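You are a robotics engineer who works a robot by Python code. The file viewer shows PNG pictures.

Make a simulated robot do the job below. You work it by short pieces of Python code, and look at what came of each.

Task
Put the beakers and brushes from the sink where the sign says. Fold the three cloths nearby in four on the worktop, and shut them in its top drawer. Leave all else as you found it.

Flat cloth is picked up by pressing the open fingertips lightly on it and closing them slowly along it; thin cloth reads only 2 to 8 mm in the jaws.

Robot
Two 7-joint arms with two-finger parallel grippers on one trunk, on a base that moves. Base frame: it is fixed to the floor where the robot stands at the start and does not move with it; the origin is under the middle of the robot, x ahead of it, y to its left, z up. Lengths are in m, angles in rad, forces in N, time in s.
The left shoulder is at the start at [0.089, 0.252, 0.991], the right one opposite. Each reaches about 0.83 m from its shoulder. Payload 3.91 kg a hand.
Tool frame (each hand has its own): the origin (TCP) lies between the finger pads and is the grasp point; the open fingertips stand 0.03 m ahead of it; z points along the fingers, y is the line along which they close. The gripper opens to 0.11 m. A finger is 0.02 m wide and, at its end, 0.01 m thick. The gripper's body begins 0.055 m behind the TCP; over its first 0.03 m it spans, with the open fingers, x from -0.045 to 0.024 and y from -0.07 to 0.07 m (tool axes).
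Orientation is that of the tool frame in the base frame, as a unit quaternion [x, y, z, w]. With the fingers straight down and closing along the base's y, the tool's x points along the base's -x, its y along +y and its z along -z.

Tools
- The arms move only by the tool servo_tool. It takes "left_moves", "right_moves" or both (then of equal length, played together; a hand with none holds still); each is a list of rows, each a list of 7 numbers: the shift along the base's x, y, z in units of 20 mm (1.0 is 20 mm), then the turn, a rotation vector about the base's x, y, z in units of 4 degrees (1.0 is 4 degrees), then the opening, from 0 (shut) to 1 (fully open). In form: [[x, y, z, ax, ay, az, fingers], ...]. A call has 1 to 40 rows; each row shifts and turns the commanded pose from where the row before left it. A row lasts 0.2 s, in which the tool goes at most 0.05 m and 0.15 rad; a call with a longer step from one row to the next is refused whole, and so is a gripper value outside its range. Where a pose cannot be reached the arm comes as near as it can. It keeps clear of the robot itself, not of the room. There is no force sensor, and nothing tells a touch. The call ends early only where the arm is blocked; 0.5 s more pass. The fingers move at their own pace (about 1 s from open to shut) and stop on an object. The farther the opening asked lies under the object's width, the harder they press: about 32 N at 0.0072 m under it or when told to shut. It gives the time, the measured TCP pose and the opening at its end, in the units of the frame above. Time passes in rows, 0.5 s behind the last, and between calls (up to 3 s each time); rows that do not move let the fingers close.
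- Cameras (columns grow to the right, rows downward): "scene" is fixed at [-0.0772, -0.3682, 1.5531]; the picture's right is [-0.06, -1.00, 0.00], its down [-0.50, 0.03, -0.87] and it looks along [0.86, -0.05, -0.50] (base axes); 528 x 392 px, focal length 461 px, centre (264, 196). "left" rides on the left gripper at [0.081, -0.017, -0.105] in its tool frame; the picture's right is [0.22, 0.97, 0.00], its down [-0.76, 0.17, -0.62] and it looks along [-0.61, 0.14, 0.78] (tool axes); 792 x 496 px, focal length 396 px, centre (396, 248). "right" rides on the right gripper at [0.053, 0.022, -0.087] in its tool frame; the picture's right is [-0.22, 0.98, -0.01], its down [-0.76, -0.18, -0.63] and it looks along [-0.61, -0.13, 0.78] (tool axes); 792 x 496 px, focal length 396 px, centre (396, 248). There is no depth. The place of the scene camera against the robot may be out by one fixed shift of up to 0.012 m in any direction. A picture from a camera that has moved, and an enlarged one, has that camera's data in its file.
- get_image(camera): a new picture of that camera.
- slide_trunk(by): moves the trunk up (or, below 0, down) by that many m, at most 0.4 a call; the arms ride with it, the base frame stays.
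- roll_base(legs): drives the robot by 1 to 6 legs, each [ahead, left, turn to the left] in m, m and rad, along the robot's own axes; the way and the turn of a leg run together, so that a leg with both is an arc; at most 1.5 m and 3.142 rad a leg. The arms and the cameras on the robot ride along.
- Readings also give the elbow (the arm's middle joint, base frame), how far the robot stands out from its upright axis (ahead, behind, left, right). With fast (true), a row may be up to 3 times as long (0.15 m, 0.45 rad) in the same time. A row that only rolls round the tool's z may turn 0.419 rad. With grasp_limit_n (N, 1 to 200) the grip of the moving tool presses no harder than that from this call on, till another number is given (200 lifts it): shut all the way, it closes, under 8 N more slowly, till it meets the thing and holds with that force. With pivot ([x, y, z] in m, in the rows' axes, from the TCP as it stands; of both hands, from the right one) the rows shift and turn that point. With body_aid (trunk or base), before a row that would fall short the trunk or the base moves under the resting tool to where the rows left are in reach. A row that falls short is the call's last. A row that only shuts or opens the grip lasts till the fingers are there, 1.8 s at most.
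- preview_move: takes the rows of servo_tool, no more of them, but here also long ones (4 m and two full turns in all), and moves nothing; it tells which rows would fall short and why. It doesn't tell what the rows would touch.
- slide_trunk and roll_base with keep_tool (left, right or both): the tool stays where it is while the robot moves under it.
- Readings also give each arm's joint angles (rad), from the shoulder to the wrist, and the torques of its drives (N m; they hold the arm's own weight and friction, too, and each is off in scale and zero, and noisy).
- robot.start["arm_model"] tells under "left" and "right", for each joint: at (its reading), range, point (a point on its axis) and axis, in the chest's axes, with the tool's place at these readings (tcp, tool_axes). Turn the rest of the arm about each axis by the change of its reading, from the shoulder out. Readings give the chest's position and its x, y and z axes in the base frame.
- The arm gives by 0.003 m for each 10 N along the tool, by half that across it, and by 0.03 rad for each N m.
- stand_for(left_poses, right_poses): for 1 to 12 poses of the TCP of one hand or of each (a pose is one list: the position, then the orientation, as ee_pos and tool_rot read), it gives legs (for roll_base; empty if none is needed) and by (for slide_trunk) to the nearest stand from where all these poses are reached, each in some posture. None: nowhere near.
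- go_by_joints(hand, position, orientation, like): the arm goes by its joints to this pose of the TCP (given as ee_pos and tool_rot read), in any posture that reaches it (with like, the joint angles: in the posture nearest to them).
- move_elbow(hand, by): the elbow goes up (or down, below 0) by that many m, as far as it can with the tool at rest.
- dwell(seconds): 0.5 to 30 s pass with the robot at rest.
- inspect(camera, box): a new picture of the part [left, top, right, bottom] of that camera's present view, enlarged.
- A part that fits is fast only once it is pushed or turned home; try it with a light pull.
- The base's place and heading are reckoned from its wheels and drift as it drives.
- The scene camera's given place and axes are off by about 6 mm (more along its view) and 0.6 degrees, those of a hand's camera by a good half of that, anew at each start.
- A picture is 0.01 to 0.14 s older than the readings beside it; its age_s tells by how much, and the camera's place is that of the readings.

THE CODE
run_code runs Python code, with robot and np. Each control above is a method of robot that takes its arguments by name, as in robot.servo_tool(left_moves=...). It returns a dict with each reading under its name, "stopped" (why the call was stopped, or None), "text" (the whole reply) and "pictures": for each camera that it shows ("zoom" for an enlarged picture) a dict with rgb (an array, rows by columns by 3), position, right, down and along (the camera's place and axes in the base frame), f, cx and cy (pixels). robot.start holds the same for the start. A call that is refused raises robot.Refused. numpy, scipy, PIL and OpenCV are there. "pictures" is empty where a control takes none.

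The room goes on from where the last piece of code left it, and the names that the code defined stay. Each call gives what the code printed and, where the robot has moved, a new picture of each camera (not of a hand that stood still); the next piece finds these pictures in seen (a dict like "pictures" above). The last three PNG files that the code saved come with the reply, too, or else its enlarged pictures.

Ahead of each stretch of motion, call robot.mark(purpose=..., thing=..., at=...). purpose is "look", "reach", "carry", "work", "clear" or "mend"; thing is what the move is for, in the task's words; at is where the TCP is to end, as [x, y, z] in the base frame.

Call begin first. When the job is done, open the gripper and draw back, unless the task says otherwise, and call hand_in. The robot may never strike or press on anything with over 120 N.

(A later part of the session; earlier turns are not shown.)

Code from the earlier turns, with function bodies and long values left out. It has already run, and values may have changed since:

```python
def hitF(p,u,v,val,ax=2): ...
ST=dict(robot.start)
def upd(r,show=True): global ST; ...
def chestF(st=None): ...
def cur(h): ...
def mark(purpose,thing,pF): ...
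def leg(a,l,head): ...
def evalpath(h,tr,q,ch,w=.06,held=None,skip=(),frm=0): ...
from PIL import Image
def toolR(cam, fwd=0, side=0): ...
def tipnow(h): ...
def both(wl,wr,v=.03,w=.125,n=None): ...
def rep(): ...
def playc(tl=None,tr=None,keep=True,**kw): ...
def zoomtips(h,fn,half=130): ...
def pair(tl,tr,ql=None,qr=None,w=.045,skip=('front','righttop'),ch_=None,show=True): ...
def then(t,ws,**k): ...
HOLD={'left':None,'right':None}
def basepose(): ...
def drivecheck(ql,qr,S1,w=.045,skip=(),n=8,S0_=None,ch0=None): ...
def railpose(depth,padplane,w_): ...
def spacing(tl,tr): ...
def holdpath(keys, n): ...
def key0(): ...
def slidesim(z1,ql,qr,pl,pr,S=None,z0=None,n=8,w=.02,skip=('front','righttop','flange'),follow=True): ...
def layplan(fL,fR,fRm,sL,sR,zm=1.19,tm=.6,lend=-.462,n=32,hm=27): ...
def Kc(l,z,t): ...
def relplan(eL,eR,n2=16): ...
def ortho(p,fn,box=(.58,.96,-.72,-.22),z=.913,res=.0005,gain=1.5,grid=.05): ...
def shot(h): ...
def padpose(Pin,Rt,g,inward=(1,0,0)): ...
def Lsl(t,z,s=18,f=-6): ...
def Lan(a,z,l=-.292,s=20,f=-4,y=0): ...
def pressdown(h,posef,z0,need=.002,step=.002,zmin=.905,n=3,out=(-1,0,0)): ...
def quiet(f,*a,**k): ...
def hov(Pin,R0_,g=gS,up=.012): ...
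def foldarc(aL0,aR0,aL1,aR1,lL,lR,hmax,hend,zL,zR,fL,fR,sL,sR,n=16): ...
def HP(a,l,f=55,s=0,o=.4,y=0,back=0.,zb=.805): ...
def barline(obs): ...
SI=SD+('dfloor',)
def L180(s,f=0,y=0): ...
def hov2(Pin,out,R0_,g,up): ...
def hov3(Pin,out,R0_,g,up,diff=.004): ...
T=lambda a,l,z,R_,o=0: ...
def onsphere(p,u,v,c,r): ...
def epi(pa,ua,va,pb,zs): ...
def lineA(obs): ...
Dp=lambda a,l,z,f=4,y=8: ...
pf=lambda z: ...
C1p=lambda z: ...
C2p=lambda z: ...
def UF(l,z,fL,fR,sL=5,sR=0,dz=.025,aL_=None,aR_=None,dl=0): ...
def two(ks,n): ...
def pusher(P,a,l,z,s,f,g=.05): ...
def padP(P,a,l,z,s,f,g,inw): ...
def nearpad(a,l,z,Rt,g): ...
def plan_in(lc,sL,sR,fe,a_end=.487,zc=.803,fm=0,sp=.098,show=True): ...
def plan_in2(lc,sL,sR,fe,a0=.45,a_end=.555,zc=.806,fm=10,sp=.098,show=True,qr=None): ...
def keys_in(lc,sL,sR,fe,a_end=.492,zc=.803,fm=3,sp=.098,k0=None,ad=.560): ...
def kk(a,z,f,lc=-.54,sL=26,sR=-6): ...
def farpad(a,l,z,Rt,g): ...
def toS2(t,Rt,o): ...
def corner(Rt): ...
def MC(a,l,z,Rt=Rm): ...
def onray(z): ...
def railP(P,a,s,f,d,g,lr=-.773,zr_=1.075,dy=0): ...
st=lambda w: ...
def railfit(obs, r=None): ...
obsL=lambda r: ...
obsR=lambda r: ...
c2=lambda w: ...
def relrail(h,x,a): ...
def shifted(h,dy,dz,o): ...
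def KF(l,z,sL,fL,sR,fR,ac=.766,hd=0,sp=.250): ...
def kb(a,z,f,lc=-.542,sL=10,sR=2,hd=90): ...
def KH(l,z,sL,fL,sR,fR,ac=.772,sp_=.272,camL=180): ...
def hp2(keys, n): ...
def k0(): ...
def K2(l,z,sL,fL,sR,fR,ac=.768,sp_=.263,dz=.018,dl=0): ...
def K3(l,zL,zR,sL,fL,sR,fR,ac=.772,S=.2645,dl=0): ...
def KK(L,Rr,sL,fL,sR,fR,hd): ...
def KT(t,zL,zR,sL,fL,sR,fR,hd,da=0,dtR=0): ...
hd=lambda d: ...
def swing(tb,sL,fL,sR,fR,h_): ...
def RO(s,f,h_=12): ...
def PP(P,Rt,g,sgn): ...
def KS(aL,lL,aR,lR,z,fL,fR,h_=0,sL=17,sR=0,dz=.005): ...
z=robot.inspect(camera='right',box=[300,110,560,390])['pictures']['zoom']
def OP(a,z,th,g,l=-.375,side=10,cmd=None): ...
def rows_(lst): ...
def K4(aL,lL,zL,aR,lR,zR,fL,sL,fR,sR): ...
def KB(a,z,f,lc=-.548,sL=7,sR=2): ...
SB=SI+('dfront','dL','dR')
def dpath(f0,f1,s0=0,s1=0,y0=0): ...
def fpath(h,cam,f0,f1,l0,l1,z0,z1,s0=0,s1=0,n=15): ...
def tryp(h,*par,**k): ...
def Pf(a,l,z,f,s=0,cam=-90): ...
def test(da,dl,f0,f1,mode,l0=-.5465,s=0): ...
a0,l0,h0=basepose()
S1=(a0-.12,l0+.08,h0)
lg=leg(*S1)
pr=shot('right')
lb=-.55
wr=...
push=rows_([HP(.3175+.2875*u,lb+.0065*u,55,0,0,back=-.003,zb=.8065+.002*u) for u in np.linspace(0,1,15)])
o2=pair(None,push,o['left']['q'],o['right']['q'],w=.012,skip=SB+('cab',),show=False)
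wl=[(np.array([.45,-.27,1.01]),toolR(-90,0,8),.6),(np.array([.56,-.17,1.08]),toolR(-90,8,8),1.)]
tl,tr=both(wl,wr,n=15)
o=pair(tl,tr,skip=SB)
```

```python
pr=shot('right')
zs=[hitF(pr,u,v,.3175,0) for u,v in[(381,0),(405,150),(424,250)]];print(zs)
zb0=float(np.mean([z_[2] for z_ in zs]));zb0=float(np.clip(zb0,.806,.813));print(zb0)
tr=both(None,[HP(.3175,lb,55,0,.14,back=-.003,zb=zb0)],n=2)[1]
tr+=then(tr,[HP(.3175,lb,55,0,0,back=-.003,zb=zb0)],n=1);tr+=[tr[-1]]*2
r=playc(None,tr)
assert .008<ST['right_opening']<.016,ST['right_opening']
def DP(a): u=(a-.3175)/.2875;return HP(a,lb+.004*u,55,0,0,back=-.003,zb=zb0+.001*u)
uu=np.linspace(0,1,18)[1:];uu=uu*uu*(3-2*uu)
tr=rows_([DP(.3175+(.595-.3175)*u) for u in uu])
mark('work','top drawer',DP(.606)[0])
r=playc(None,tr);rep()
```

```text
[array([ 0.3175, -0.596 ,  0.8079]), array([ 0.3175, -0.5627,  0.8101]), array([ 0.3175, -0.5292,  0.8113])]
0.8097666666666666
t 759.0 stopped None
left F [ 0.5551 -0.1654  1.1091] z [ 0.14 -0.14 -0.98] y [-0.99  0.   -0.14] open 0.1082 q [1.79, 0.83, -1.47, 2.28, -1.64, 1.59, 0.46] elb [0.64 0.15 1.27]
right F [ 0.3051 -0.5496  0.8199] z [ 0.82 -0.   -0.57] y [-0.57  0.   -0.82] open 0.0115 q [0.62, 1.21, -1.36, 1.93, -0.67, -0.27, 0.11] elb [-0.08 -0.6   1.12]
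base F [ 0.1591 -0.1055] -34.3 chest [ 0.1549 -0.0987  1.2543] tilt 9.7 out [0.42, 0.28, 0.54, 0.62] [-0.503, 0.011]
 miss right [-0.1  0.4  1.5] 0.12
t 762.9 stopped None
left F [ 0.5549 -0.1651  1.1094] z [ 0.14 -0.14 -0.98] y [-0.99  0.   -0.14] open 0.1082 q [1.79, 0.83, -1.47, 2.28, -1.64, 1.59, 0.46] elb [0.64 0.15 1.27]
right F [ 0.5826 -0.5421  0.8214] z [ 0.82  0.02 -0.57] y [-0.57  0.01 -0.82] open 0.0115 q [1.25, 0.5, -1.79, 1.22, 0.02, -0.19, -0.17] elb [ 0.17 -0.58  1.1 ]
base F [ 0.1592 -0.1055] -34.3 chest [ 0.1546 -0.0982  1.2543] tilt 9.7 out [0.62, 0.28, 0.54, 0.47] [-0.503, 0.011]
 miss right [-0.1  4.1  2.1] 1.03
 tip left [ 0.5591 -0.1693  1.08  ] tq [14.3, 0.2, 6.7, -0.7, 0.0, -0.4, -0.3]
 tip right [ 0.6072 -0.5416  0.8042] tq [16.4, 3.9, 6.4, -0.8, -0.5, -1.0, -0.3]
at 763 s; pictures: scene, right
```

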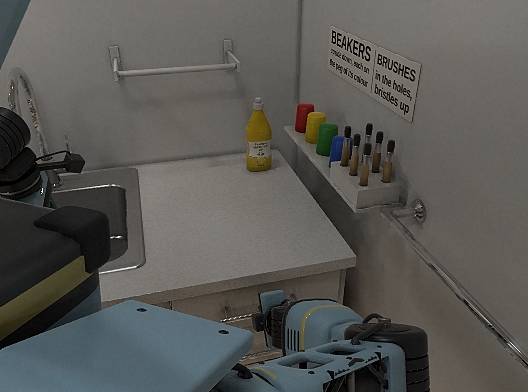

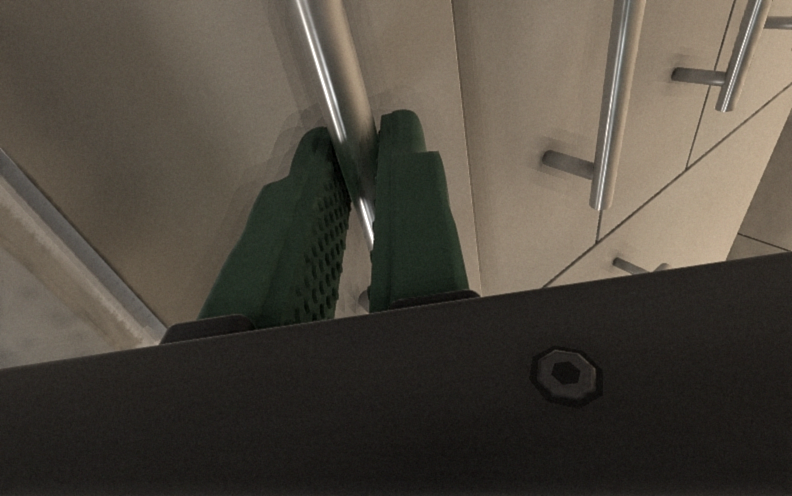

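```python
def DP2(a): return HP(a,-.5425,55,0,0,back=-.003,zb=zb0+.0028)
for a,n_ in[(.606,2),(.610,1),(.613,1),(.616,1)]:
    tr=both(None,[DP2(a)],n=n_)[1];r=quiet(playc,None,tr);m=cur('right')[0]-tr[-1][0];print(a,(m*1000).round(1),tipnow('right').round(4),r['stopped'])
    if m[0]<-.0018 or r['stopped']:break
```

```text
0.606 [0.6 1.  0.2] [ 0.6189 -0.5412  0.8042] None
0.61 [-2.5  1.   0.1] [ 0.6197 -0.5412  0.804 ] None
at 764 s; pictures: scene, right
```

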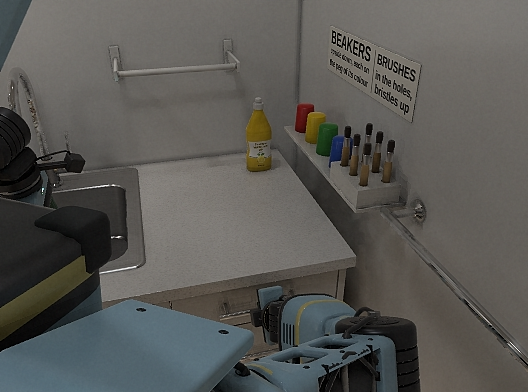

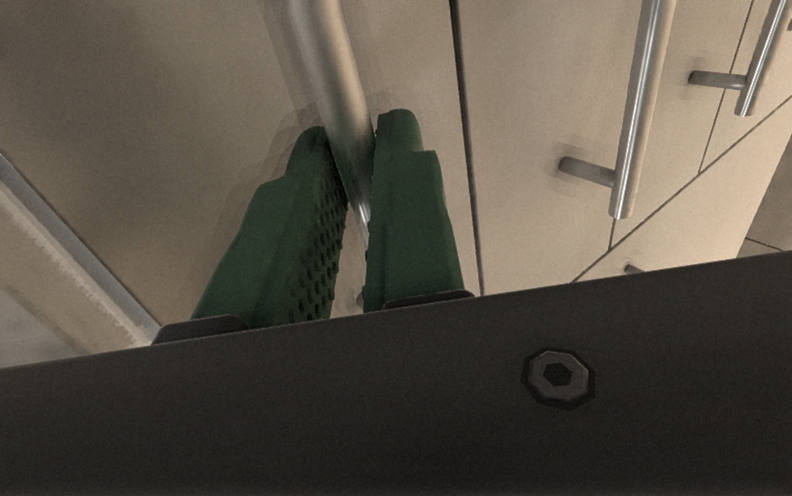

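```python
def DQ(o_,back): return HP(.6075,-.5415,55,0,o_,back=back,zb=zb0+.0028)
tr=both(None,[DQ(.18,-.003)],n=1)[1];tr+=then(tr,[DQ(.36,-.003)],n=1);tr+=[tr[-1]]
tr+=then(tr,[DQ(.36,.03),(np.array([.52,-.535,.875]),toolR(-90,52,0),.7),(np.array([.45,-.52,.93]),toolR(-90,48,0),1.)],n=9)
o=pair(None,tr,skip=SB+('cab',))
assert o['right']['err']<.002 and o['right']['d']>.012
mark('clear','top drawer',tr[-1][0])
r=playc(None,tr);rep()
z=robot.inspect(camera='scene',box=[130,240,380,392])['pictures']['zoom'];Image.fromarray(np.clip(z['rgb'].astype(float)*1.8,0,255).astype(np.uint8)).save('a.png')
z=robot.inspect(camera='scene',box=[240,20,440,230])['pictures']['zoom'];Image.fromarray(np.clip(z['rgb'].astype(float)*1.6,0,255).astype(np.uint8)).save('b.png')
```

```text
left 12 [1.79, 0.83, -1.47, 2.27, -1.64, 1.59, 0.46] 0.171 ('slabF', 'hand', 0) b 0.119 mg 0.24 err 0.000 q4 2.27-2.27
right 12 [1.67, 0.99, -2.07, 2.1, 0.32, -0.56, -0.32] 0.005 ('slab', 'hand', 0) b 0.178 mg 0.41 err 0.000 q4 1.16-2.10
 apart 0.320 at row 11
Traceback (most recent call last):
  File "code448", line 6, in <module>
    assert o['right']['err']<.002 and o['right']['d']>.012
           ^^^^^^^^^^^^^^^^^^^^^^^^^^^^^^^^^^^^^^^^^^^^^^^
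AssertionError
at 764 s; pictures: none, as the robot has not moved
```

```python
tr=both(None,[DQ(.235,-.003)],n=1)[1];tr+=[tr[-1]]*2
tr+=then(tr,[DQ(.235,.028)],n=3)
n1=len(tr)
tr+=then(tr,[(np.array([.52,-.535,.875]),toolR(-90,52,0),.6),(np.array([.45,-.52,.93]),toolR(-90,48,0),1.)],n=7)
e=evalpath('right',tr[:n1],ST['right_joint angles'],chestF(),w=.026,skip=SB+('cab',));e2=evalpath('right',tr[n1+1:],e['q'],chestF(),w=.09,skip=SB)
print(e['d'],e['wl'],e2['d'],e2['wl'],e2['err'],e2['b'])
assert e['d']>.01 and e2['d']>.005 and e2['err']<.002
mark('clear','top drawer',tr[-1][0])
r=playc(None,tr);rep()
z=robot.inspect(camera='scene',box=[130,240,380,392])['pictures']['zoom'];Image.fromarray(np.clip(z['rgb'].astype(float)*1.8,0,255).astype(np.uint8)).save('a.png')
z=robot.inspect(camera='scene',box=[240,20,440,230])['pictures']['zoom'];Image.fromarray(np.clip(z['rgb'].astype(float)*1.6,0,255).astype(np.uint8)).save('b.png')
```

```text
0.01483504840734237 ('slab', 'hand', 0) 0.01913524073429196 ('slab', 'hand', 0) 7.379084207578055e-05 0.18521532274365882
t 767.2 stopped None
left F [ 0.5553 -0.1656  1.1091] z [ 0.14 -0.14 -0.98] y [-0.99  0.   -0.14] open 0.1082 q [1.8, 0.83, -1.47, 2.28, -1.64, 1.59, 0.46] elb [0.64 0.15 1.27]
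right F [ 0.4272 -0.5191  0.9502] z [ 0.74 -0.   -0.67] y [-0.67  0.   -0.74] open 0.1101 q [1.69, 0.99, -2.09, 2.11, 0.31, -0.57, -0.3] elb [ 0.05 -0.65  1.22]
base F [ 0.1591 -0.1055] -34.3 chest [ 0.1558 -0.0992  1.2535] tilt 10.0 out [0.51, 0.28, 0.54, 0.59] [-0.503, 0.011]
 miss right [-0.6  0.9  0.1] 0.09
 tip left [ 0.5594 -0.1698  1.0797] tq [14.6, -0.9, 6.1, -0.0, -0.1, -0.3, -0.3]
 tip right [ 0.4494 -0.5191  0.9301] tq [12.8, -0.4, 7.4, 2.3, -0.4, 0.3, -0.1]
at 767 s; pictures: scene, right, a.png, b.png
```

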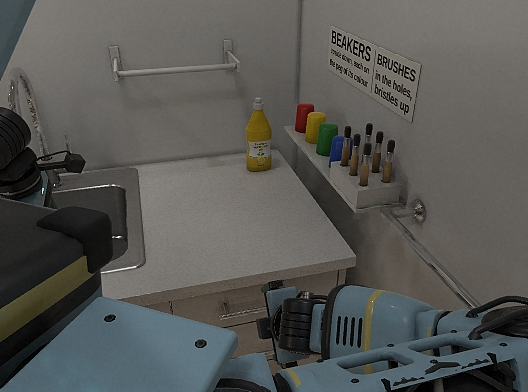

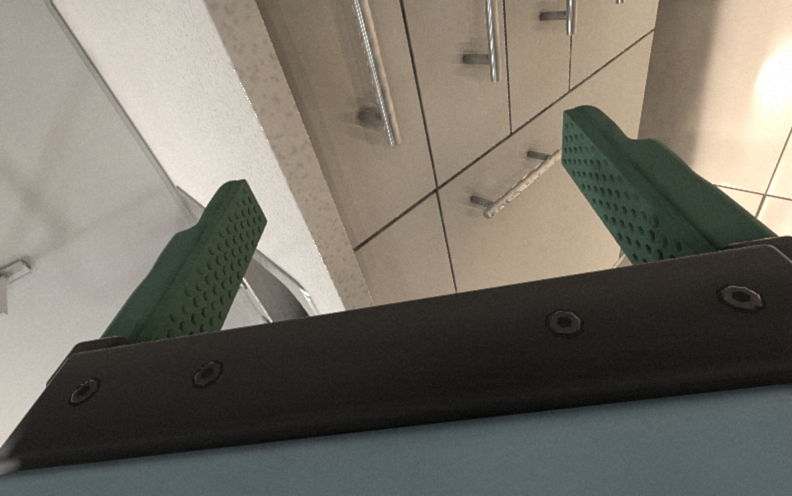

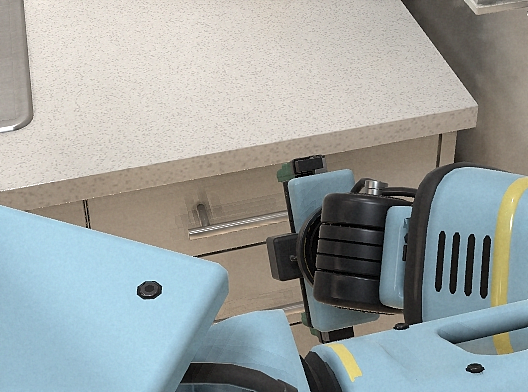

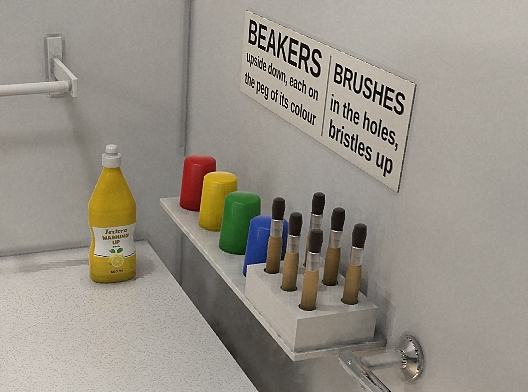

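Request:
hand_in()

```text
Handed in.
```

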